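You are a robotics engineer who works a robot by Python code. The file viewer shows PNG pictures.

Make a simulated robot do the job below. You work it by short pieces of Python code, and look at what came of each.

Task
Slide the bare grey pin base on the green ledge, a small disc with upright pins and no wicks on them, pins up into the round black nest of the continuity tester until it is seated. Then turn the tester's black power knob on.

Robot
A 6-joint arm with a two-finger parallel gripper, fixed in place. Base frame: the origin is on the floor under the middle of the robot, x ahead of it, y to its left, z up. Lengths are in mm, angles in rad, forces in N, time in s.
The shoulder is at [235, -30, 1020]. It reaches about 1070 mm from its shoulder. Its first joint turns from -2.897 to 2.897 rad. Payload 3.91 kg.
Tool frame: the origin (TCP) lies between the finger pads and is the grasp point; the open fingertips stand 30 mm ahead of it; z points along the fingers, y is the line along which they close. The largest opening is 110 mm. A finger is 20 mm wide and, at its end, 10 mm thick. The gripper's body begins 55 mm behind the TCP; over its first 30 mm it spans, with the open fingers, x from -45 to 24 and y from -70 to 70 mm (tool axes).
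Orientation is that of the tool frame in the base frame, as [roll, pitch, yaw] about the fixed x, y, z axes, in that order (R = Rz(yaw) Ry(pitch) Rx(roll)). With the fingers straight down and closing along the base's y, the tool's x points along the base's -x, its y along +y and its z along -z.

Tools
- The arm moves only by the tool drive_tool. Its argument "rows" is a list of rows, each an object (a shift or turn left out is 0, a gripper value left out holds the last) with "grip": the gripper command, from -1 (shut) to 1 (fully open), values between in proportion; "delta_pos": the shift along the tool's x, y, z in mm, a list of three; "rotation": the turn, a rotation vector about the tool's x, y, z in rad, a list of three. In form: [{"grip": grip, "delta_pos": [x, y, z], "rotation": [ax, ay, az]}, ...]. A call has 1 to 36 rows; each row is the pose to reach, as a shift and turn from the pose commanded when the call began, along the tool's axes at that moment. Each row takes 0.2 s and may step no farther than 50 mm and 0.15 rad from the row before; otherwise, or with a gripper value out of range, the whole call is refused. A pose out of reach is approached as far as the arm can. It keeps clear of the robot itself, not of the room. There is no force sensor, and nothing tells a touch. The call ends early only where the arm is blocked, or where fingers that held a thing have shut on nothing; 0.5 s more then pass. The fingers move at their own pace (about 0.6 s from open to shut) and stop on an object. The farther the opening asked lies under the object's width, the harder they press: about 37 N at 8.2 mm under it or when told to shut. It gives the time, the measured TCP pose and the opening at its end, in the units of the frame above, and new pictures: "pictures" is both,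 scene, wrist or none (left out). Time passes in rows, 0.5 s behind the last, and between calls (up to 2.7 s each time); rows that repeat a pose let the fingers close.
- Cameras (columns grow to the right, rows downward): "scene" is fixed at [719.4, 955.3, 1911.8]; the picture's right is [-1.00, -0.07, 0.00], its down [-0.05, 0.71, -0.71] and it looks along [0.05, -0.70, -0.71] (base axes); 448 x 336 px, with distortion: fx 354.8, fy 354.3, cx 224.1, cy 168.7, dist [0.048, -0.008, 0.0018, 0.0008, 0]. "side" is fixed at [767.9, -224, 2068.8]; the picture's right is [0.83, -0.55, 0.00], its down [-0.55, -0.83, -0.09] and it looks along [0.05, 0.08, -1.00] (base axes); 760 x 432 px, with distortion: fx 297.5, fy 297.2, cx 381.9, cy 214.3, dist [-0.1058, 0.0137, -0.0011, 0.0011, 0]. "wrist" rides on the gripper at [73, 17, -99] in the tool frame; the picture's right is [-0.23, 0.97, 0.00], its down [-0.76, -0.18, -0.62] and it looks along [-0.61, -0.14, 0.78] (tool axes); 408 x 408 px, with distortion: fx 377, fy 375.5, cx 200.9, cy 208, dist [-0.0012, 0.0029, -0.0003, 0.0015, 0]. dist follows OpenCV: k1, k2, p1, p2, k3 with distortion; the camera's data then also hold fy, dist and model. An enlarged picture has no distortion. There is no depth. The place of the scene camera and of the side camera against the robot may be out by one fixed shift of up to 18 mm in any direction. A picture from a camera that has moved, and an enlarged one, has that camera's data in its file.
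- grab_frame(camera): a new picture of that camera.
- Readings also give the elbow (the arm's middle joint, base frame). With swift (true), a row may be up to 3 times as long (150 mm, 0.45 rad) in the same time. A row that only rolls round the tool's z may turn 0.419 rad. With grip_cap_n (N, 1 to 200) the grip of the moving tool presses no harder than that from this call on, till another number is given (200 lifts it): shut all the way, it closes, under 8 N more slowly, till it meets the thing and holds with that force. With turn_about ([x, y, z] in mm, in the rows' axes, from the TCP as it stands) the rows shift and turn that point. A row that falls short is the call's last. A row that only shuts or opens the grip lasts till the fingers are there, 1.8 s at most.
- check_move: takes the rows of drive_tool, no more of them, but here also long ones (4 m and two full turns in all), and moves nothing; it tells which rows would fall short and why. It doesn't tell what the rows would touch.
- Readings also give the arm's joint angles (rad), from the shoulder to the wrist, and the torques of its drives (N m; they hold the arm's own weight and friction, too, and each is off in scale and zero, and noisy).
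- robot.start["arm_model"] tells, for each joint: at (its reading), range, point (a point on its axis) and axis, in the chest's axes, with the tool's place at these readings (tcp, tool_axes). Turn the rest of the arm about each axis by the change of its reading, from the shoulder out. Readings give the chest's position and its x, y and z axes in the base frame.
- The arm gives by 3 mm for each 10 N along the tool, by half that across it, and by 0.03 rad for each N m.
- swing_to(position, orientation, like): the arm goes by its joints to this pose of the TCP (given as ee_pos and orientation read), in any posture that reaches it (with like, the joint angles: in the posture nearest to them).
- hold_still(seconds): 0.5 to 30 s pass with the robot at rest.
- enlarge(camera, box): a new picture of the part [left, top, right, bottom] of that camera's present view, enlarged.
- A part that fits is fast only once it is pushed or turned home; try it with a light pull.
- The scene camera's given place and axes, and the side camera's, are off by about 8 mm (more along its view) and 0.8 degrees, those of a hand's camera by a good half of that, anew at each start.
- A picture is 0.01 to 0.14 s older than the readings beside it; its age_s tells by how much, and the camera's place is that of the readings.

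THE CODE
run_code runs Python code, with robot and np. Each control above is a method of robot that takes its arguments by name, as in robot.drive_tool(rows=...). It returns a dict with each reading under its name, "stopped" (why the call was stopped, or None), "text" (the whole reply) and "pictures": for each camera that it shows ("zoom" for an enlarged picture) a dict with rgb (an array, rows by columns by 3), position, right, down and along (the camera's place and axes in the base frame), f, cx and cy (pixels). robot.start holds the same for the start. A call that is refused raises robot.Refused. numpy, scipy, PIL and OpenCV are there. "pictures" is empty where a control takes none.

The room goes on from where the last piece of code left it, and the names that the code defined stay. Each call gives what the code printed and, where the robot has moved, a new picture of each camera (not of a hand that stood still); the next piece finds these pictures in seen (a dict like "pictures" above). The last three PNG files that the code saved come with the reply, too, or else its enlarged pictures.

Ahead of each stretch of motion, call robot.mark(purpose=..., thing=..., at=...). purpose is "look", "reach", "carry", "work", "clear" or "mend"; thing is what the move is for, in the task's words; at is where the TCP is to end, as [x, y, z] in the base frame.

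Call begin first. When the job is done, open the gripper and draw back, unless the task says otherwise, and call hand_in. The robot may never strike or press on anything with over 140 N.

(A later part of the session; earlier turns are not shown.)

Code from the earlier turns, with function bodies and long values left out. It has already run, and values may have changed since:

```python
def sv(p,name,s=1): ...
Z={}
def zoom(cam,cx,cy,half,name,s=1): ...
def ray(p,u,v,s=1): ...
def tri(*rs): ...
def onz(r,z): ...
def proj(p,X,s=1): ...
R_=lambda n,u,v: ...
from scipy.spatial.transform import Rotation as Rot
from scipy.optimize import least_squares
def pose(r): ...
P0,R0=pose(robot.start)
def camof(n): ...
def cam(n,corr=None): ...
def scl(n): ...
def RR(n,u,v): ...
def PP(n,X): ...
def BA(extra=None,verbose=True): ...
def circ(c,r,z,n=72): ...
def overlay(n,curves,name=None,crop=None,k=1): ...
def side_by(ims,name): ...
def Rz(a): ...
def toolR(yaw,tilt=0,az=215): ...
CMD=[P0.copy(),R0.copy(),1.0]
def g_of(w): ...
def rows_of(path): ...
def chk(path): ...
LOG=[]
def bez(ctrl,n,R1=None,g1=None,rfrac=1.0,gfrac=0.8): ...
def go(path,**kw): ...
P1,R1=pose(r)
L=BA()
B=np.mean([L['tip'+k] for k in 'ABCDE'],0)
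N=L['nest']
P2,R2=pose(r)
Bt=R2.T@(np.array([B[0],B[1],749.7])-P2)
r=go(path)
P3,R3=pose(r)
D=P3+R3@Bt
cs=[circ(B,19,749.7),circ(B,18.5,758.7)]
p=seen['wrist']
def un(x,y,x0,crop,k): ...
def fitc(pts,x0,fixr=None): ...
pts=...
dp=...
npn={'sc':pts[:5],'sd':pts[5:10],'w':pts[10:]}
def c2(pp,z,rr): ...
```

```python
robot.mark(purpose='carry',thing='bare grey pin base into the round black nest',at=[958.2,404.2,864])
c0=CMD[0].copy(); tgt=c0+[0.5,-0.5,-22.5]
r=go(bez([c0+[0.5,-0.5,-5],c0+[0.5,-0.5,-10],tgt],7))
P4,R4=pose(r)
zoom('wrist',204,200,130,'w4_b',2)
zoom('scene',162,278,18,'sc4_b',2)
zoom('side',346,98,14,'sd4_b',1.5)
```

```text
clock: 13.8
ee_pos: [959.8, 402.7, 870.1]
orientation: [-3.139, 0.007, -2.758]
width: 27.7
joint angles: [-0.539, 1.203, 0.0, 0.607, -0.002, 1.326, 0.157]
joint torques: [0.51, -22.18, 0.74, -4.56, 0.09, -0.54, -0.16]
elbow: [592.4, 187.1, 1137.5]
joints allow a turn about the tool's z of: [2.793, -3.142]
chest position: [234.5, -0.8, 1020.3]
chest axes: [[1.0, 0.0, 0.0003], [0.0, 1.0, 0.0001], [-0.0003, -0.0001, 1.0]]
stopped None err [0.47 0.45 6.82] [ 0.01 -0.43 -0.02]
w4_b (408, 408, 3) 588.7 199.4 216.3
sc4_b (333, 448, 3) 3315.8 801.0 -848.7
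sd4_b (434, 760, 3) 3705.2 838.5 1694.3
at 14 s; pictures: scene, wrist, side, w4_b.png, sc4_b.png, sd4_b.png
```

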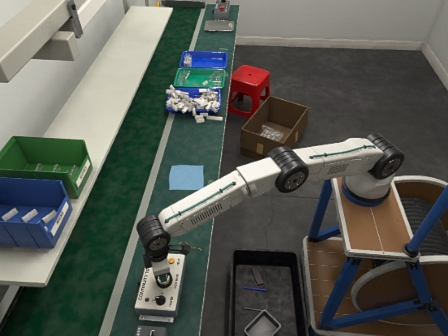

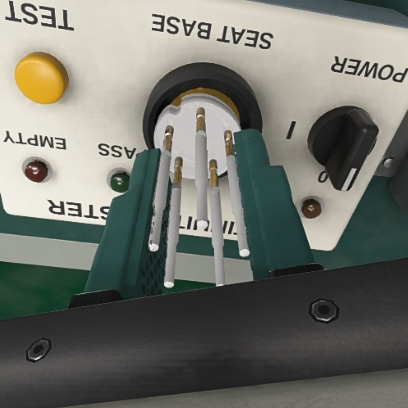

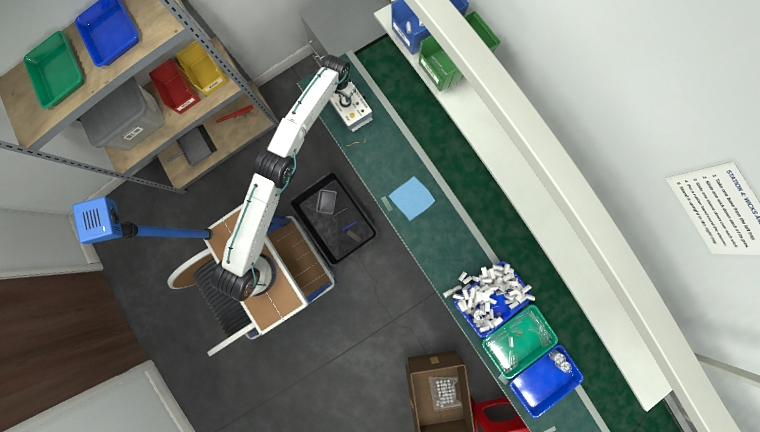

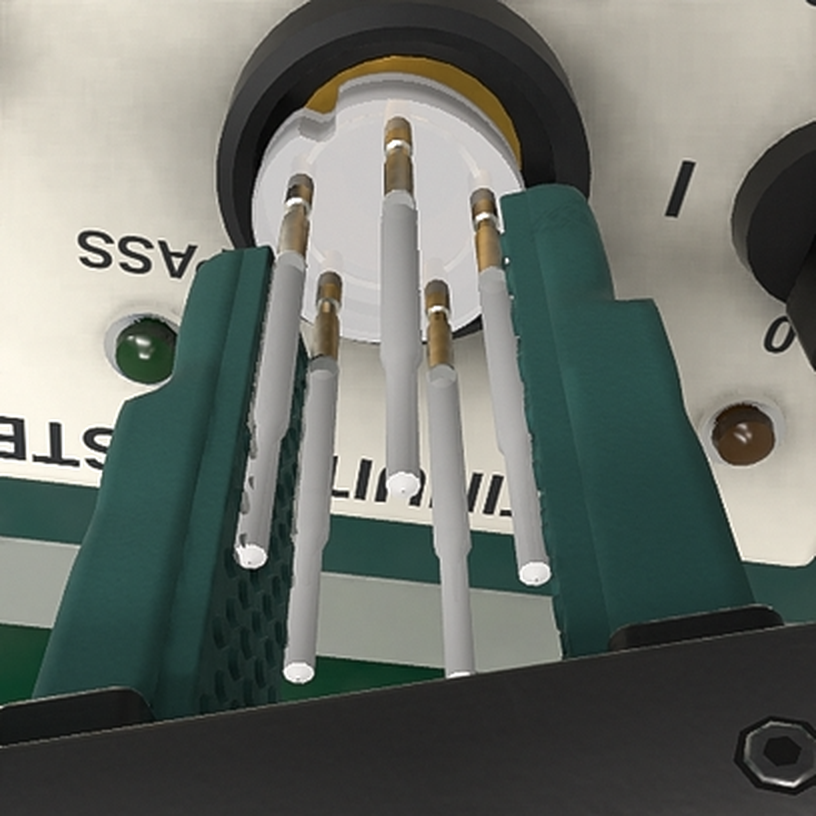

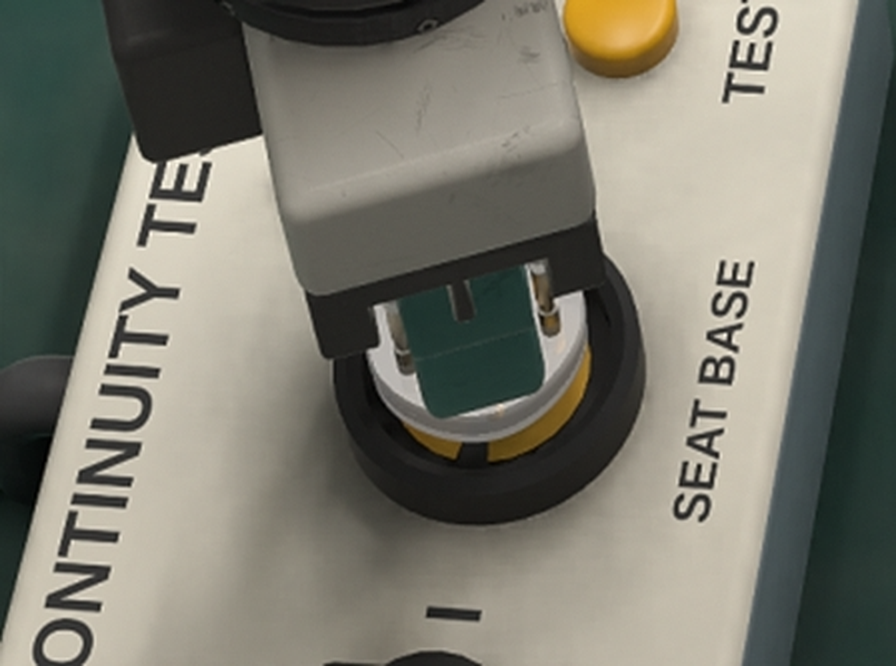

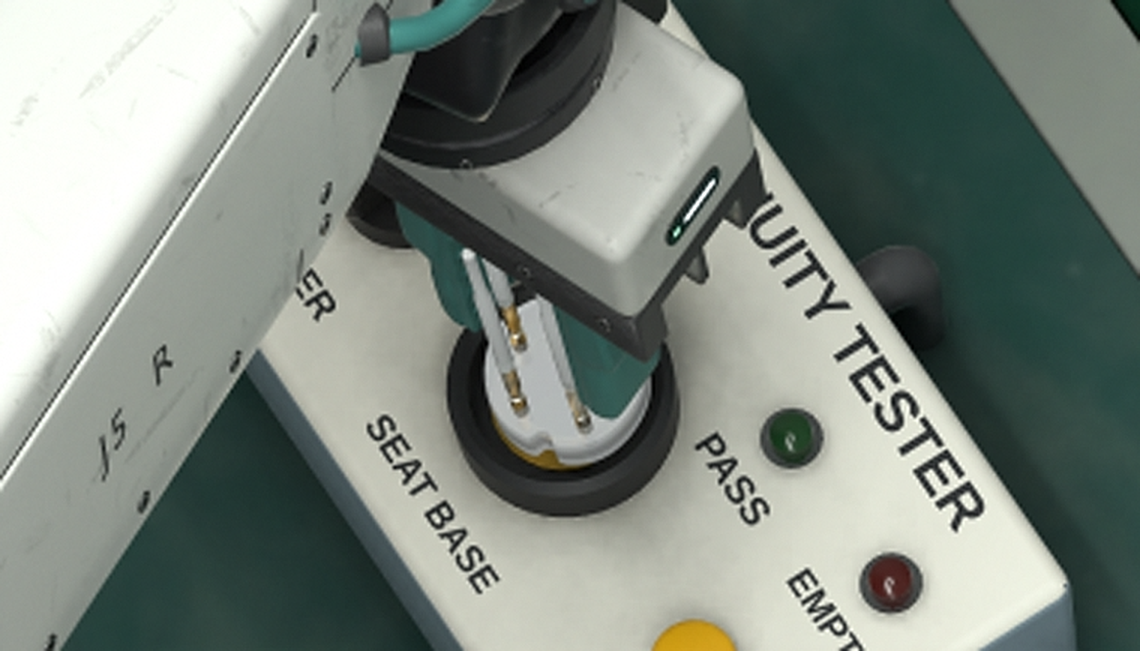

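```python
zoom('wrist',200,122,66,'w4_c',2)
side_by([overlay('sc4_b',[],crop=(320,230,660,540),k=2.5),overlay('sd4_b',[],crop=(435,280,695,530),k=3.1)],'a.png')
overlay('w4_c',[],'b.png')
```

```text
w4_c (408, 408, 3) 1160.6 206.9 469.7
at 14 s; pictures: w4_c.png, a.png, b.png
```

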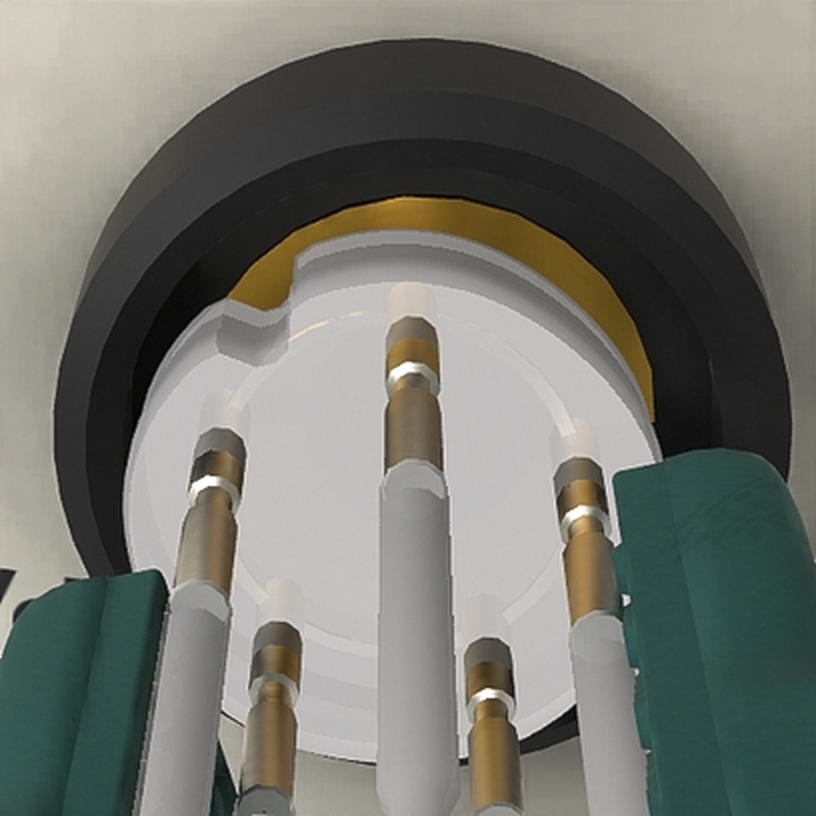

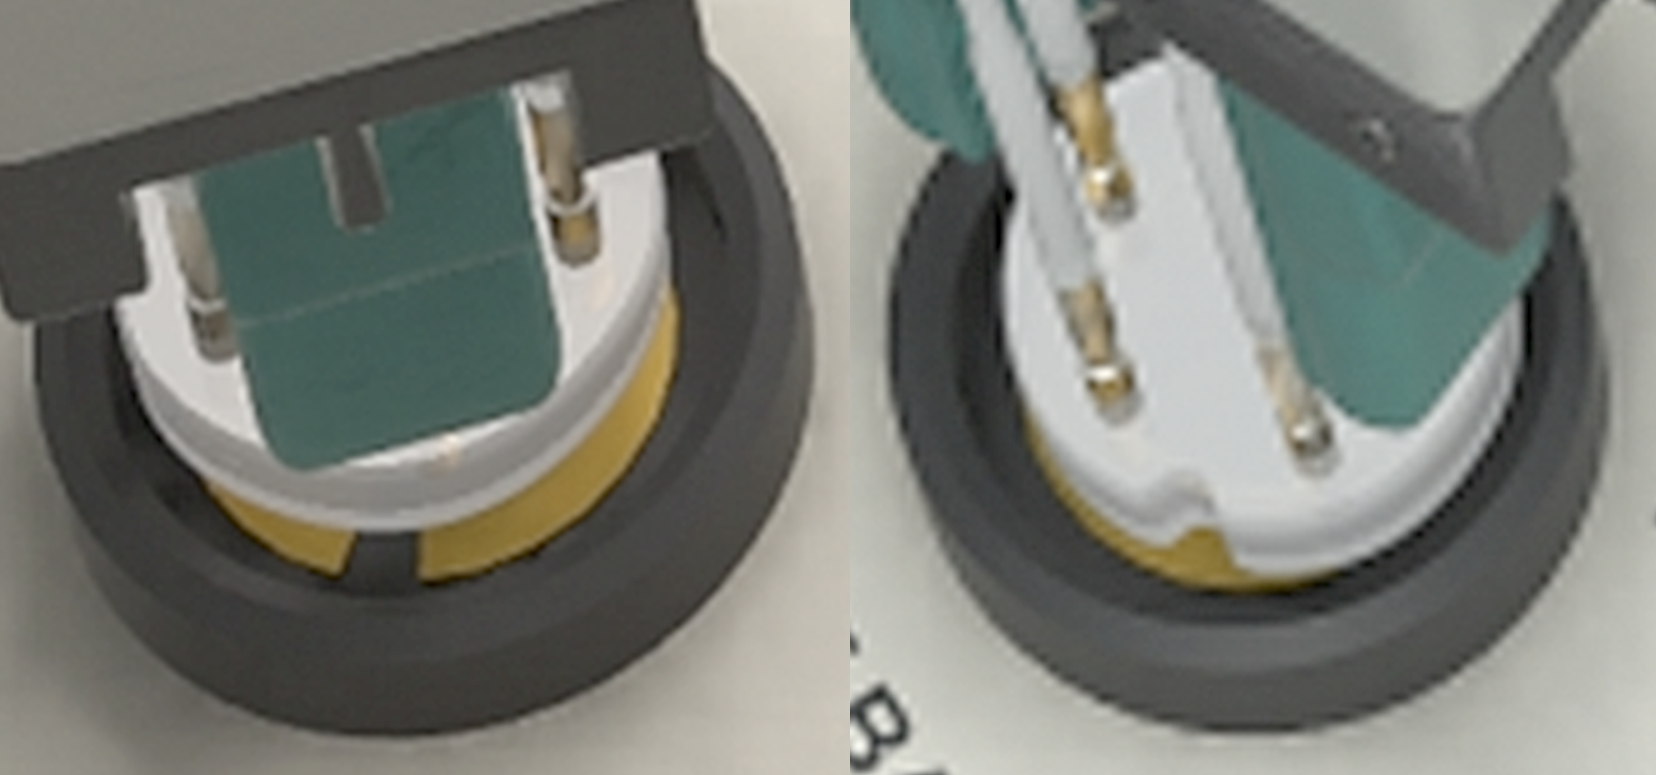

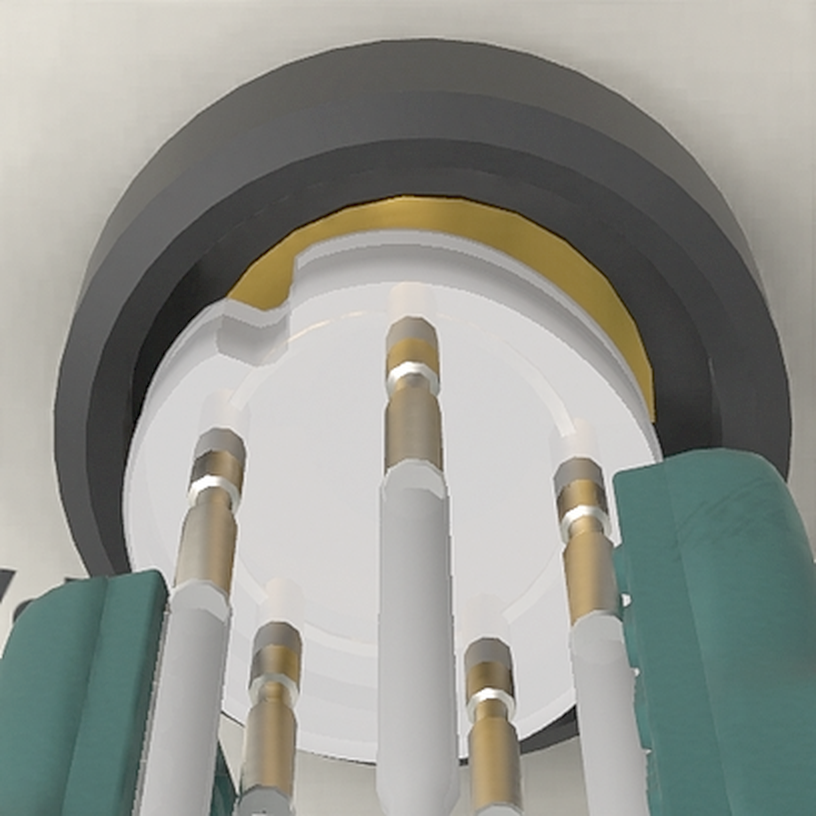

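```python
S=lambda l:[('sc4_b',un(x,y,0,(320,230),2.5)) for x,y in l]
Dd=lambda l:[('sd4_b',un(x,y,850,(435,280),3.1)) for x,y in l]
Ww=lambda l:[('w4_c',q) for q in l]
disc={'sc':S([(140,420),(205,483),(290,522),(385,532),(480,508),(570,447),(635,360),(667,275)]),
      'sd':Dd([(1022,405),(1065,480),(1140,541),(1240,570),(1320,569),(1400,537),(1470,472),(1512,395)]),
      'w':Ww([(150,385),(200,318),(305,251),(400,230),(490,247),(570,297),(630,370),(660,450)])}
ob={'sc':S([(80,560),(170,670),(280,723),(390,737),(520,715),(660,635),(770,505),(813,370)]),
    'sd':Dd([(935,540),(1010,640),(1120,708),(1250,731),(1390,700),(1510,620),(1580,510),(1608,400)]),
    'w':Ww([(100,243),(170,140),(290,62),(420,38),(540,60),(660,135),(738,240)])}
it={'sc':S([(170,515),(260,575),(385,598),(510,572),(630,503),(720,390),(760,260)]),
    'sd':Dd([(955,320),(985,455),(1080,568),(1245,624),(1400,585),(1500,490),(1550,340)]),
    'w':Ww([(92,440),(125,315),(205,215),(310,155),(425,139),(540,161),(650,230),(725,330),(757,440)])}
gold={'sc':S([(210,495),(270,548),(335,575),(425,582),(510,560),(600,490),(660,400),(680,320)]),
      'sd':Dd([(1030,450),(1090,530),(1170,577),(1250,591),(1300,585)]),
      'w':Ww([(232,292),(300,230),(405,198),(500,213),(590,270),(640,345),(654,410)])}
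def cf(pp,z):
    Q=np.array([onz(RR(n,*uv),z)[:2] for n,uv in pp]); s=least_squares(lambda c:np.linalg.norm(Q-c[:2],axis=1)-c[2],np.r_[N[:2],20]); return s.x
for nm,dd,z,rr in [('disc',disc,815,18.8),('outer bottom',ob,804.7,26.5),('inner top',it,815,21.5),('gold',gold,809.5,17.3)]:
    x,f=fitc(dd['sc']+dd['sd'],np.r_[N[:2],z,rr]); print(nm,x,np.abs(f).max().round(2),'wrist',cf(dd['w'],x[2]),c2(dd['w'],x[2],x[3]))
    x,f=fitc(dd['sc']+dd['sd'],np.r_[N[:2],z,rr],rr); print('   fixed r',x,np.abs(f).max().round(2),c2(dd['w'],x[2],rr))
# forward kinematics from joint readings
am=robot.start['arm_model']
def fk(q):
    R=np.eye(3);t=np.zeros(3)
    for a,p,ax,qq in zip(am['at'],am['point'],am['axis'],q):
        Rj=Rot.from_rotvec(np.array(ax)*(qq-a)).as_matrix(); p=np.array(p)
        t=t+R@(p-Rj@p); R=R@Rj
    return R@np.array(am['tcp'])+t+[234.8,-0.7,1020.2], R@np.array(am['tool_axes']).T
for x in LOG:
    p,R=fk(x['joint angles']); print(p,x['ee_pos'],'disc',p+R@Bt,pose(x)[0]+pose(x)[1]@Bt)
```

```text
disc [960.27 401.23 817.67  19.65] 0.42 wrist [958.85 402.16  18.77] (array([959.98, 402.19]), np.float64(0.5))
   fixed r [960.14 401.27 815.68  18.8 ] 0.95 (array([959.61, 402.31]), np.float64(0.3))
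outer bottom [958.35 403.1  806.06  27.11] 0.28 wrist [956.38 403.4   25.57] (array([958.24, 403.7 ]), np.float64(0.66))
   fixed r [958.35 403.07 804.48  26.5 ] 0.53 (array([957.94, 403.65]), np.float64(0.31))
inner top [958.5  401.9  815.49  22.7 ] 1.41 wrist [958.2  403.88  23.83] (array([956.82, 403.69]), np.float64(1.36))
   fixed r [958.13 401.97 813.    21.5 ] 2.06 (array([956.23, 403.64]), np.float64(2.92))
gold [958.54 402.78 810.29  18.  ] 0.29 wrist [957.44 403.7   17.11] (array([958.56, 403.53]), np.float64(0.57))
   fixed r [958.26 402.94 808.96  17.3 ] 0.5 (array([958.13, 403.8 ]), np.float64(0.17))
[1055.12  100.49  884.86] [1054.2, 101.9, 884.3] disc [1055.3    98.93  828.56] [1054.32  100.28  828.  ]
[1053.75  102.82  805.73] [1054.5, 102.9, 806.0] disc [1054.16  101.29  749.43] [1054.94  101.41  749.7 ]
[957.63 404.34 886.68] [957.6, 405.4, 885.3] disc [958.03 403.13 830.37] [957.93 404.18 828.99]
[960.02 402.63 869.76] [959.8, 402.7, 870.1] disc [960.7  401.28 813.46] [960.57 401.28 813.8 ]
at 14 s; pictures: none, as the robot has not moved
```

```python
robot.mark(purpose='mend',thing='bare grey pin base, caught on the rim of the nest',at=[958.0,404.3,865])
c0=CMD[0].copy(); Rc=CMD[1]
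path=[(c0+d,Rc,None) for d in ([-0.3,0.3,5],[-1.5,1.3,7],[-1.7,1.5,6.5],[-1.7,1.5,4.5],[-1.7,1.5,2],[-1.7,1.5,0])]
r=go(path)
P5,R5=pose(r); print(fk(r['joint angles'])[0])
zoom('wrist',200,122,66,'w5_c',2)
zoom('scene',162,278,18,'sc5_b',2)
zoom('side',346,98,14,'sd5_b',1.5)
side_by([overlay('sc5_b',[],crop=(320,230,660,540),k=2.5),overlay('sd5_b',[],crop=(435,280,695,530),k=3.1)],'a.png')
overlay('w5_c',[],'b.png')
```

```text
clock: 15.3
ee_pos: [959.2, 405.1, 864.4]
orientation: [3.138, 0.002, -2.757]
width: 27.6
joint angles: [-0.541, 1.204, 0.0, 0.614, 0.003, 1.319, 0.155]
joint torques: [0.64, -26.8, 0.48, -6.99, 0.16, 0.01, -0.1]
elbow: [593.1, 184.1, 1134.3]
joints allow a turn about the tool's z of: [2.793, -3.142]
chest position: [234.8, -0.6, 1020.2]
chest axes: [[1.0, 0.0, -0.0001], [0.0, 1.0, -0.0001], [0.0001, 0.0001, 1.0]]
stopped None err [1.57 1.35 1.12] [ 0.23 -0.03  0.04]
[958.13 404.63 865.93]
w5_c (408, 408, 3) 1160.6 206.9 469.7
sc5_b (333, 448, 3) 3315.8 801.0 -848.7
sd5_b (434, 760, 3) 3705.2 838.5 1694.3
at 15 s; pictures: scene, wrist, side, sd5_b.png, a.png, b.png
```

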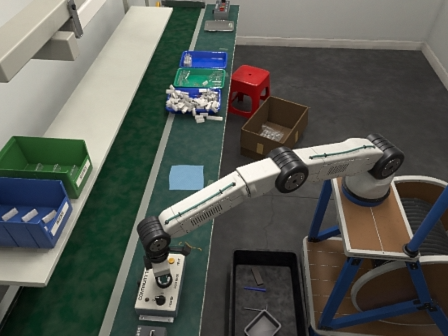

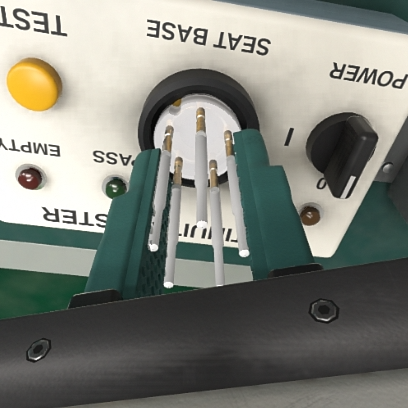

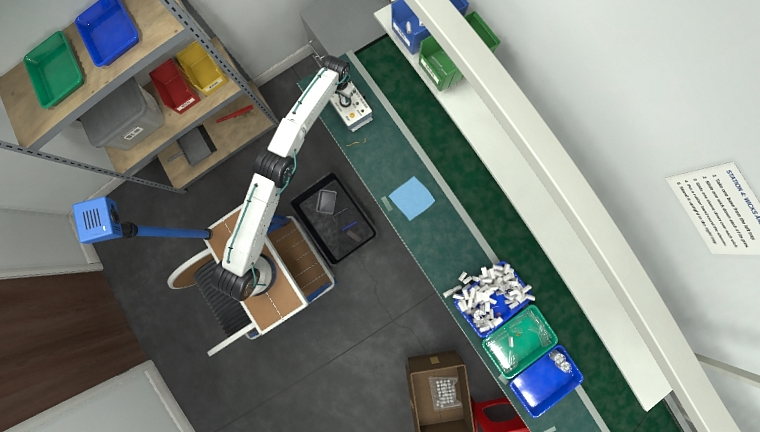

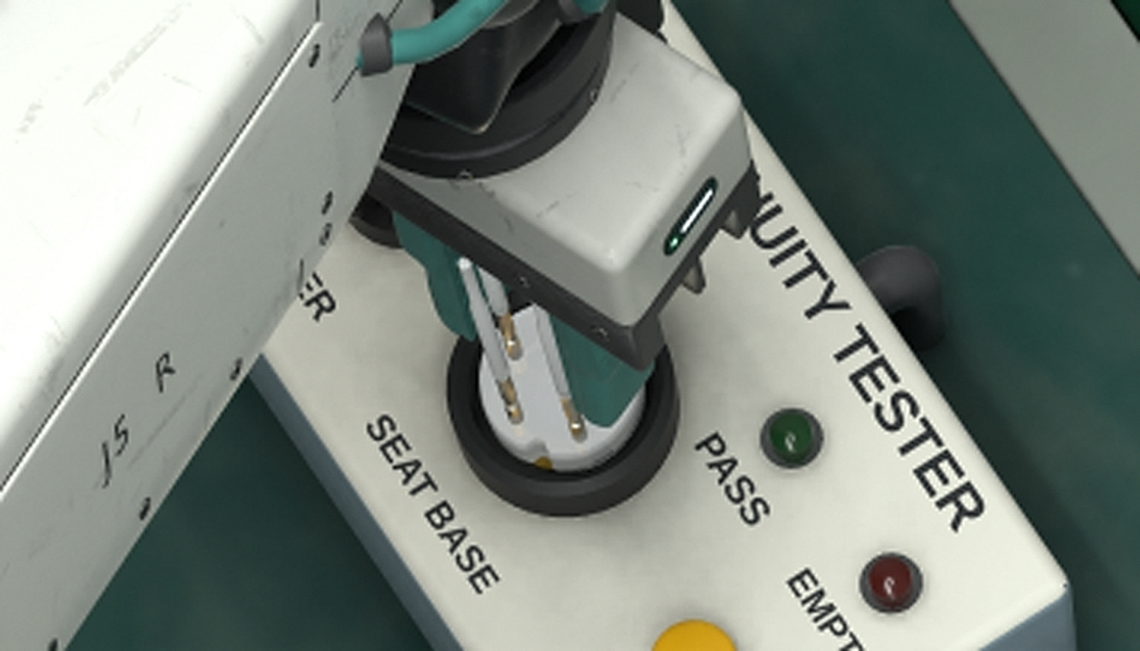

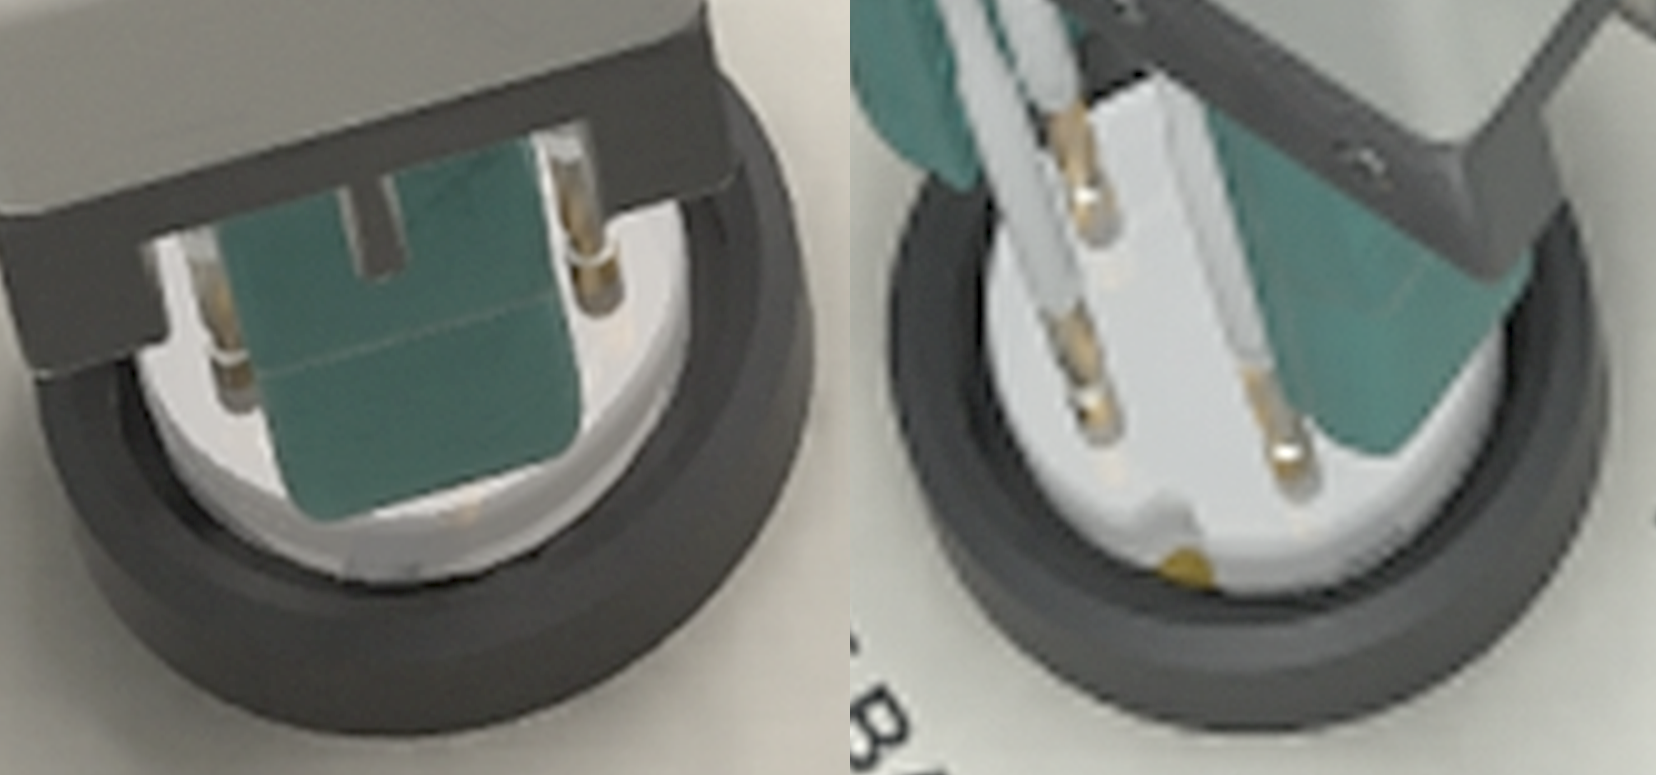

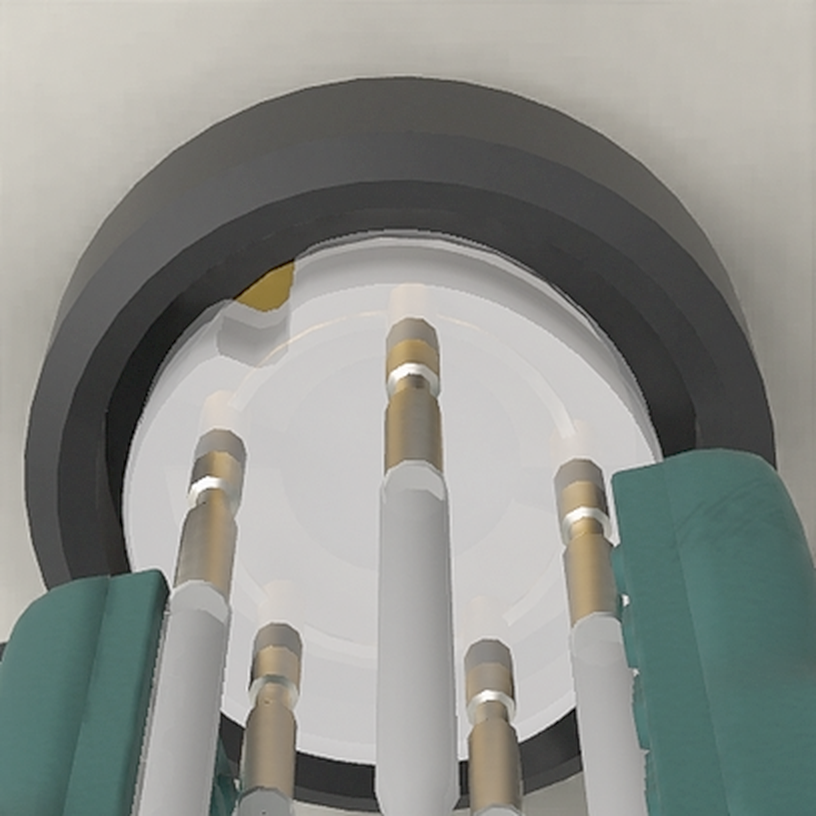

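```python
robot.mark(purpose='work',thing='bare grey pin base, press home in the nest',at=[958.2,404.4,863])
r=go(bez([CMD[0]+[0,0,-5.5]],4))
P6,R6=pose(r); print(fk(r['joint angles'])[0])
zoom('wrist',200,122,66,'w6_c',2)
zoom('scene',162,278,18,'sc6_b',2)
zoom('side',346,98,14,'sd6_b',1.5)
side_by([overlay('sc6_b',[],crop=(320,230,660,540),k=2.5),overlay('sd6_b',[],crop=(435,280,695,530),k=3.1)],'a.png')
overlay('w6_c',[],'b.png')
```

```text
clock: 16.2
ee_pos: [960.7, 404.2, 863.6]
orientation: [3.138, 0.004, -2.757]
width: 27.6
joint angles: [-0.541, 1.211, 0.0, 0.606, 0.002, 1.321, 0.155]
joint torques: [0.01, -22.78, 0.37, -4.23, 0.01, -0.14, -0.02]
elbow: [592.7, 184.5, 1133.0]
joints allow a turn about the tool's z of: [2.793, -3.142]
chest position: [234.6, -0.7, 1020.3]
chest axes: [[1.0, 0.0, 0.0001], [0.0, 1.0, 0.0], [-0.0001, 0.0, 1.0]]
stopped None err [3.07 0.45 5.82] [ 0.28 -0.14  0.04]
[958.79 404.8  863.43]
w6_c (408, 408, 3) 1160.6 206.9 469.7
sc6_b (333, 448, 3) 3315.8 801.0 -848.7
sd6_b (434, 760, 3) 3705.2 838.5 1694.3
at 16 s; pictures: scene, wrist, side, sd6_b.png, a.png, b.png
```

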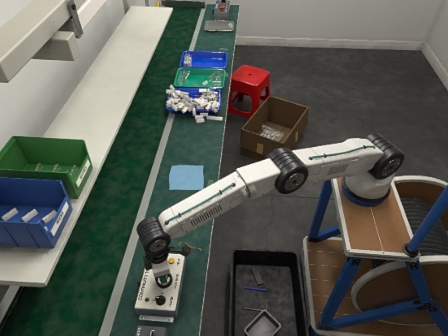

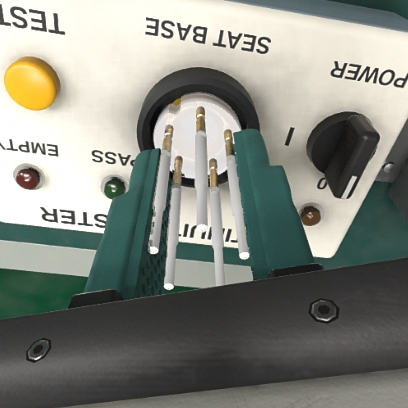

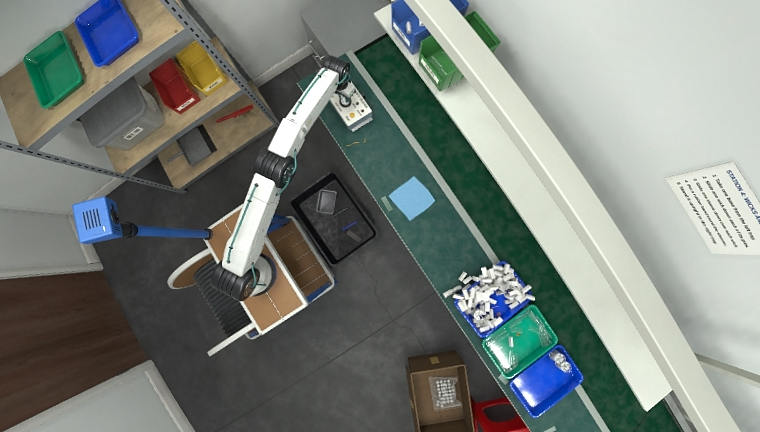

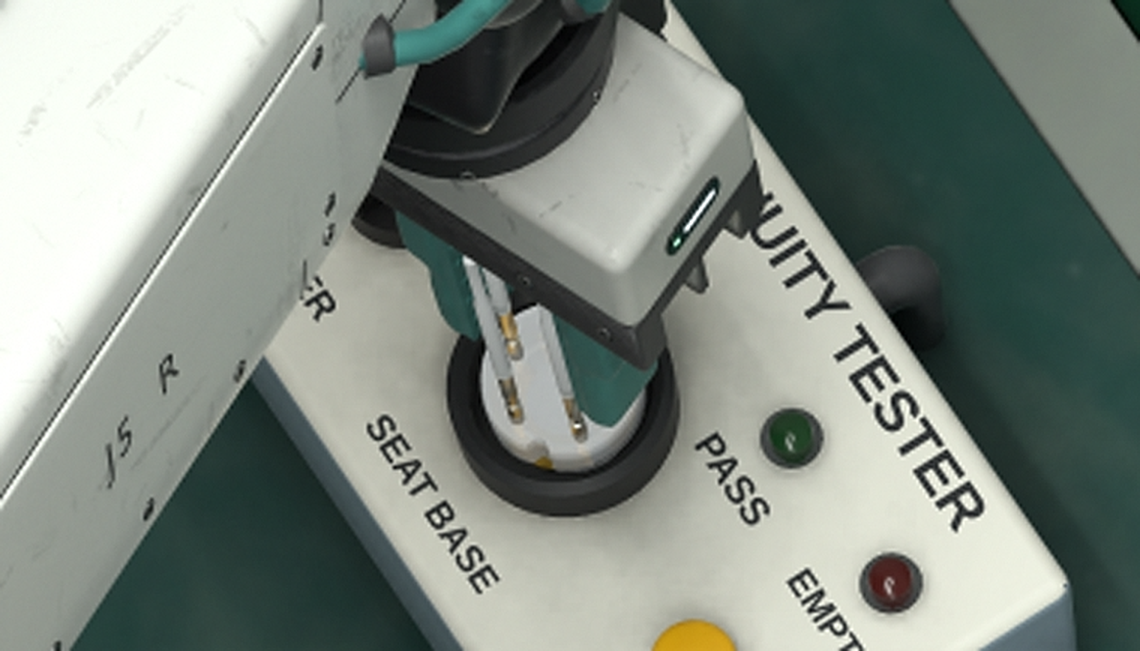

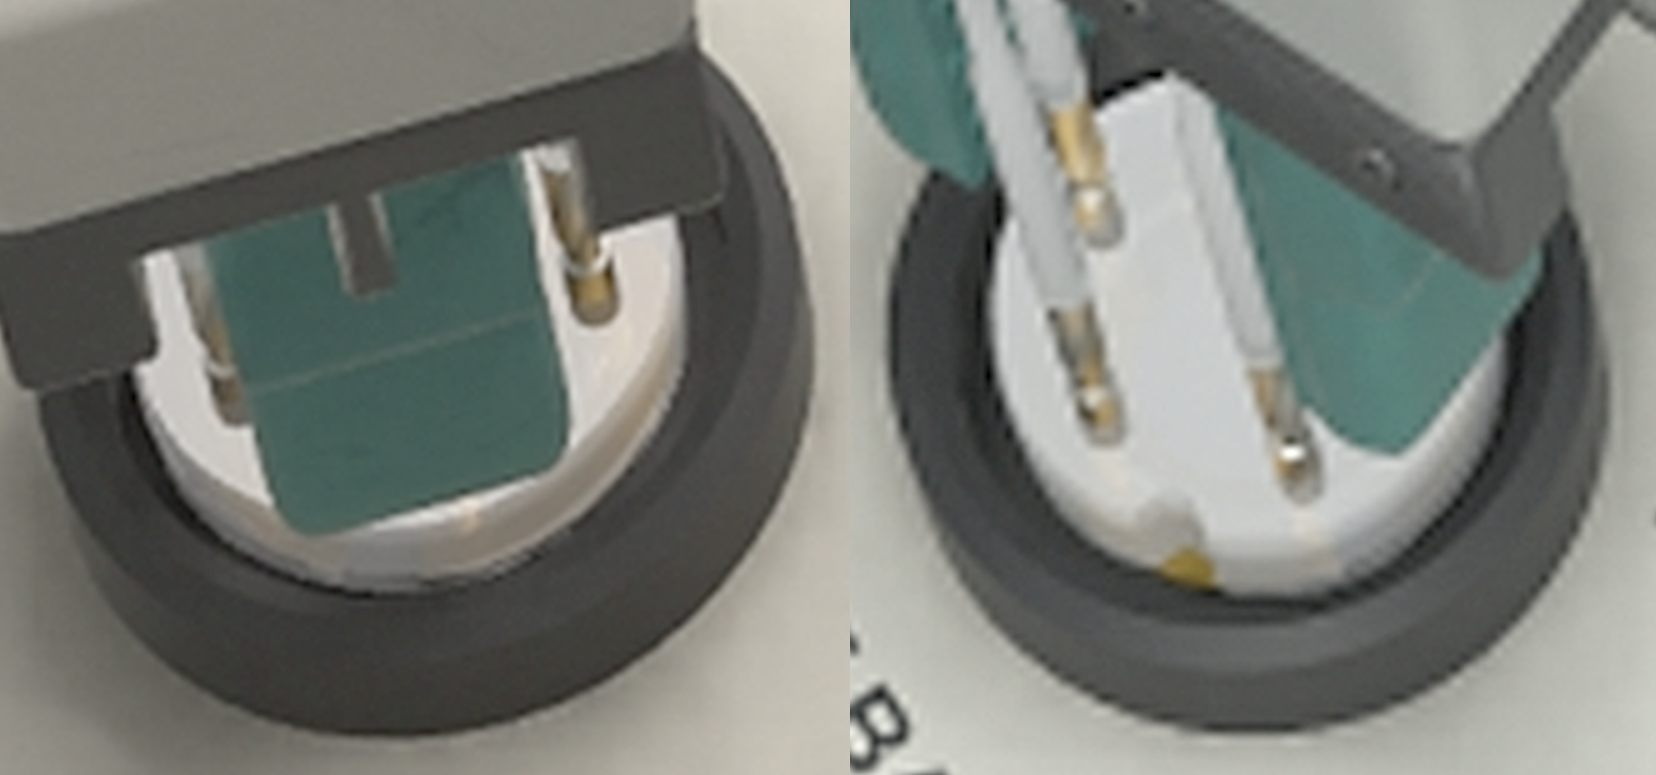

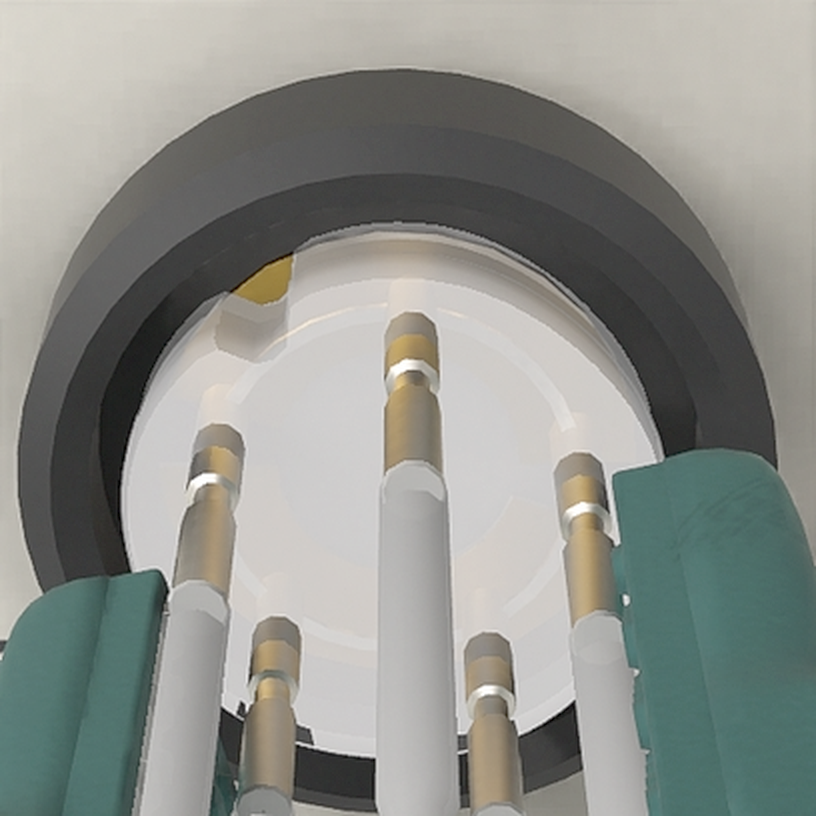

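```python
robot.mark(purpose='work',thing='bare grey pin base, light pull to check the seat',at=[958.2,404.4,866])
r=go(bez([CMD[0]+[0,0,8.5]],4))
P7,R7=pose(r); print(fk(r['joint angles'])[0])
zoom('wrist',200,122,66,'w7_c',2)
zoom('scene',162,278,18,'sc7_b',2)
zoom('side',346,98,14,'sd7_b',1.5)
side_by([overlay('sc7_b',[],crop=(320,230,660,540),k=2.5),overlay('sd7_b',[],crop=(435,280,695,530),k=3.1)],'a.png')
overlay('w7_c',[],'b.png')
```

```text
clock: 17.3
ee_pos: [958.3, 405.0, 865.8]
orientation: [3.138, 0.002, -2.757]
width: 27.6
joint angles: [-0.539, 1.204, 0.0, 0.613, 0.003, 1.325, 0.155]
joint torques: [-0.03, -27.26, 1.04, -7.01, 0.15, -0.17, -0.03]
elbow: [591.3, 184.6, 1133.7]
joints allow a turn about the tool's z of: [2.793, -3.142]
chest position: [234.8, -0.6, 1020.2]
chest axes: [[1.0, 0.0, -0.0002], [0.0, 1.0, -0.0001], [0.0002, 0.0001, 1.0]]
stopped None err [ 0.67  1.25 -0.48] [ 0.23 -0.03  0.04]
[958.17 402.69 866.35]
w7_c (408, 408, 3) 1160.6 206.9 469.7
sc7_b (333, 448, 3) 3315.8 801.0 -848.7
sd7_b (434, 760, 3) 3705.2 838.5 1694.3
at 17 s; pictures: scene, wrist, side, sd7_b.png, a.png, b.png
```

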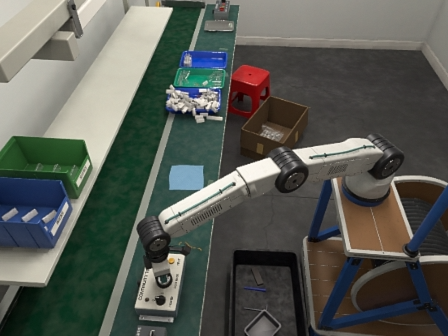

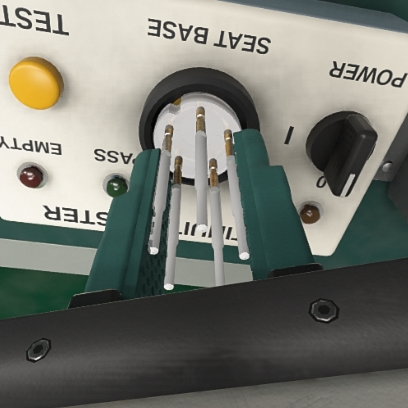

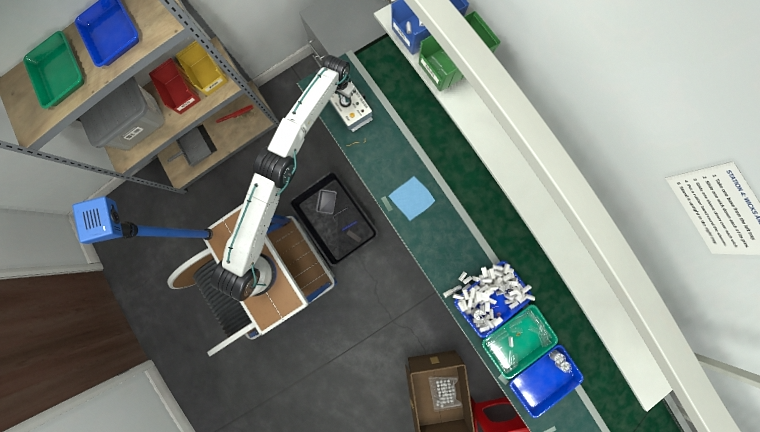

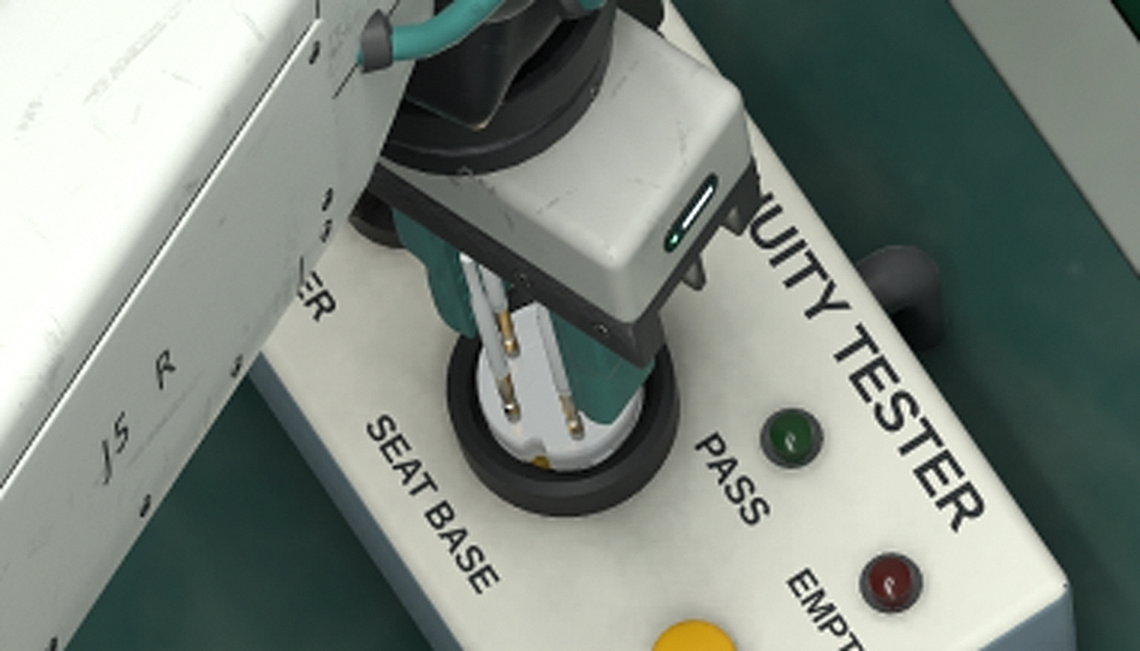

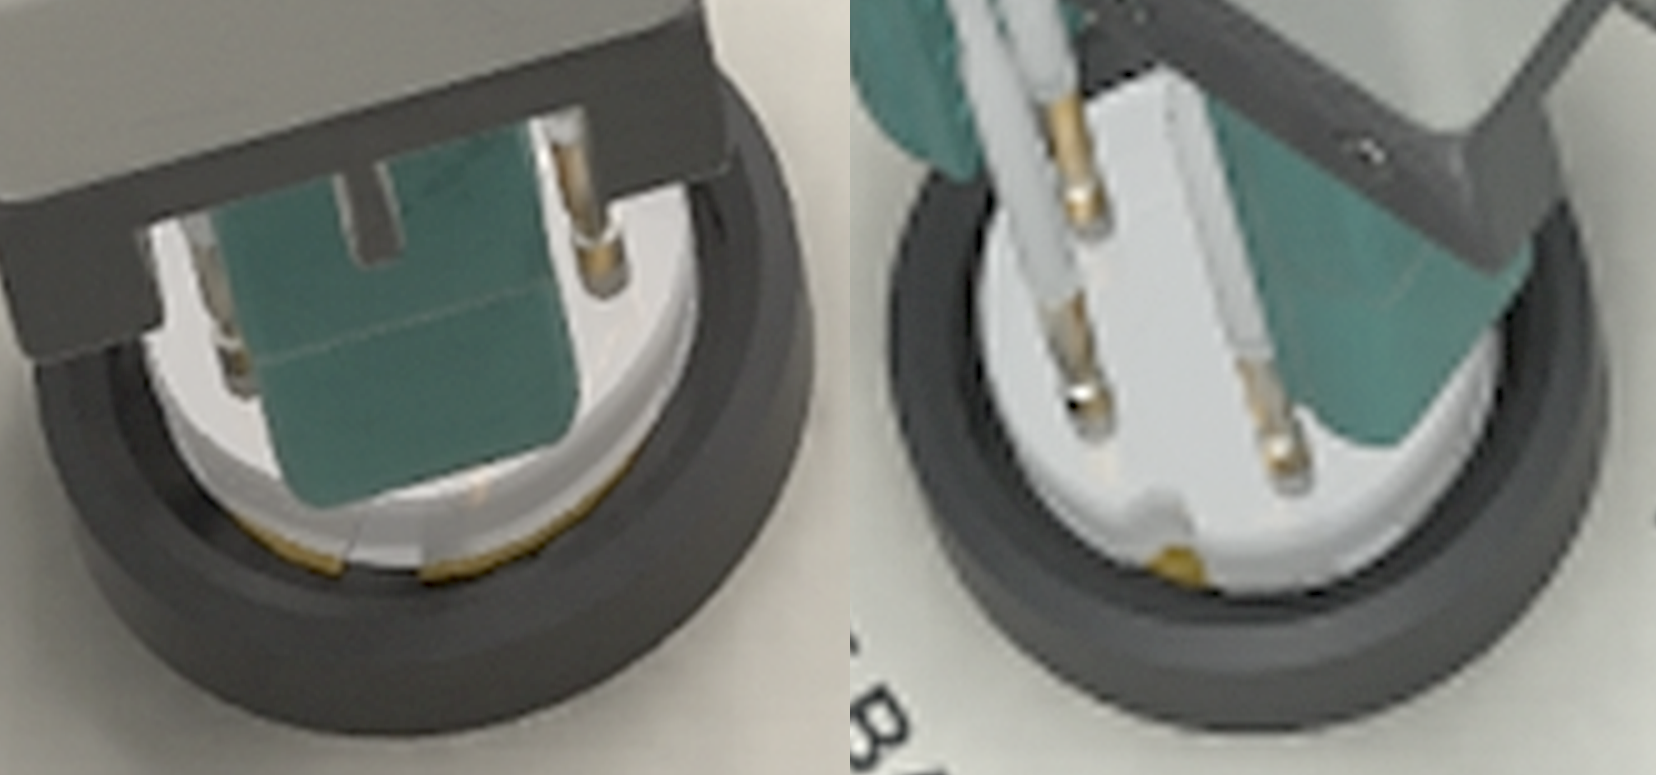

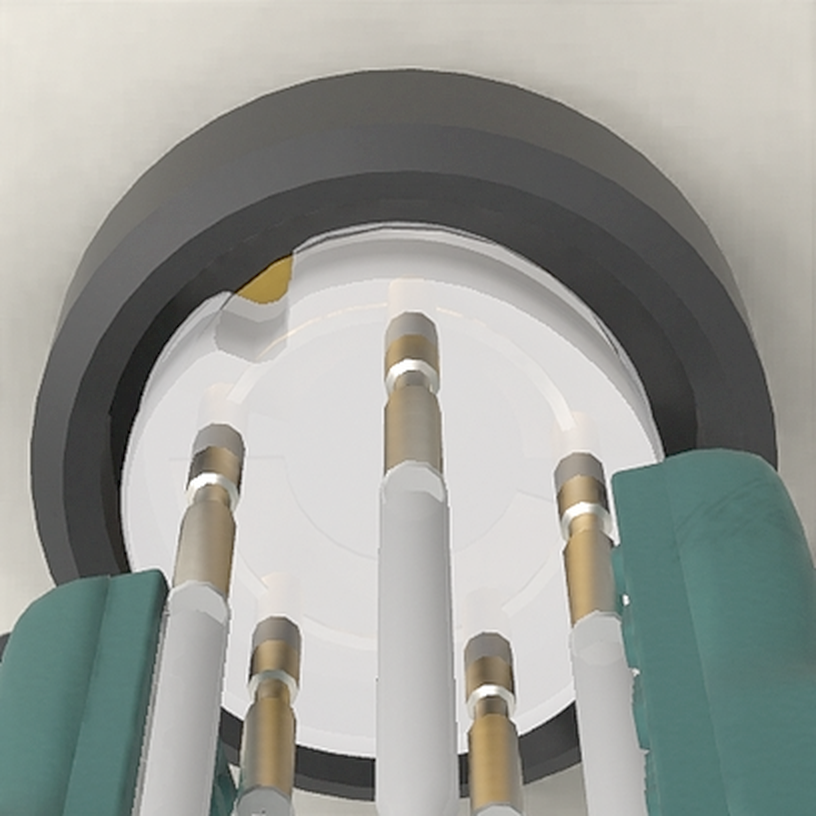

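```python
robot.mark(purpose='work',thing='bare grey pin base, lift clear and seat again in the nest',at=[958.6,404.4,864])
c0=CMD[0].copy(); Rc=CMD[1]
path=[(c0+[0.1,0,d],Rc,None) for d in (3,8,11,11,8.5,5,2,-1,-3,-4)]
r=go(path,grip_cap_n=25)
P8,R8=pose(r); print(fk(r['joint angles'])[0])
zoom('wrist',200,122,66,'w8_c',2)
zoom('scene',162,278,18,'sc8_b',2)
zoom('side',346,98,14,'sd8_b',1.5)
side_by([overlay('sc8_b',[],crop=(320,230,660,540),k=2.5),overlay('sd8_b',[],crop=(435,280,695,530),k=3.1)],'a.png')
overlay('w8_c',[],'b.png')
```

```text
clock: 19.5
ee_pos: [958.6, 404.0, 863.4]
orientation: [3.138, 0.002, -2.757]
width: 27.3
joint angles: [-0.539, 1.203, 0.0, 0.621, 0.003, 1.316, 0.155]
joint torques: [0.29, -25.55, 0.86, -6.96, -0.01, -0.35, -0.04]
elbow: [591.3, 184.6, 1133.7]
joints allow a turn about the tool's z of: [2.793, -3.142]
chest position: [234.7, -0.6, 1020.2]
chest axes: [[1.0, 0.0, 0.0], [0.0, 1.0, -0.0001], [0.0, 0.0001, 1.0]]
stopped None err [0.87 0.25 1.12] [ 0.23 -0.03  0.04]
[958.03 402.6  863.78]
w8_c (408, 408, 3) 1160.6 206.9 469.7
sc8_b (333, 448, 3) 3315.8 801.0 -848.7
sd8_b (434, 760, 3) 3705.2 838.5 1694.3
at 20 s; pictures: scene, wrist, side, sd8_b.png, a.png, b.png
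```

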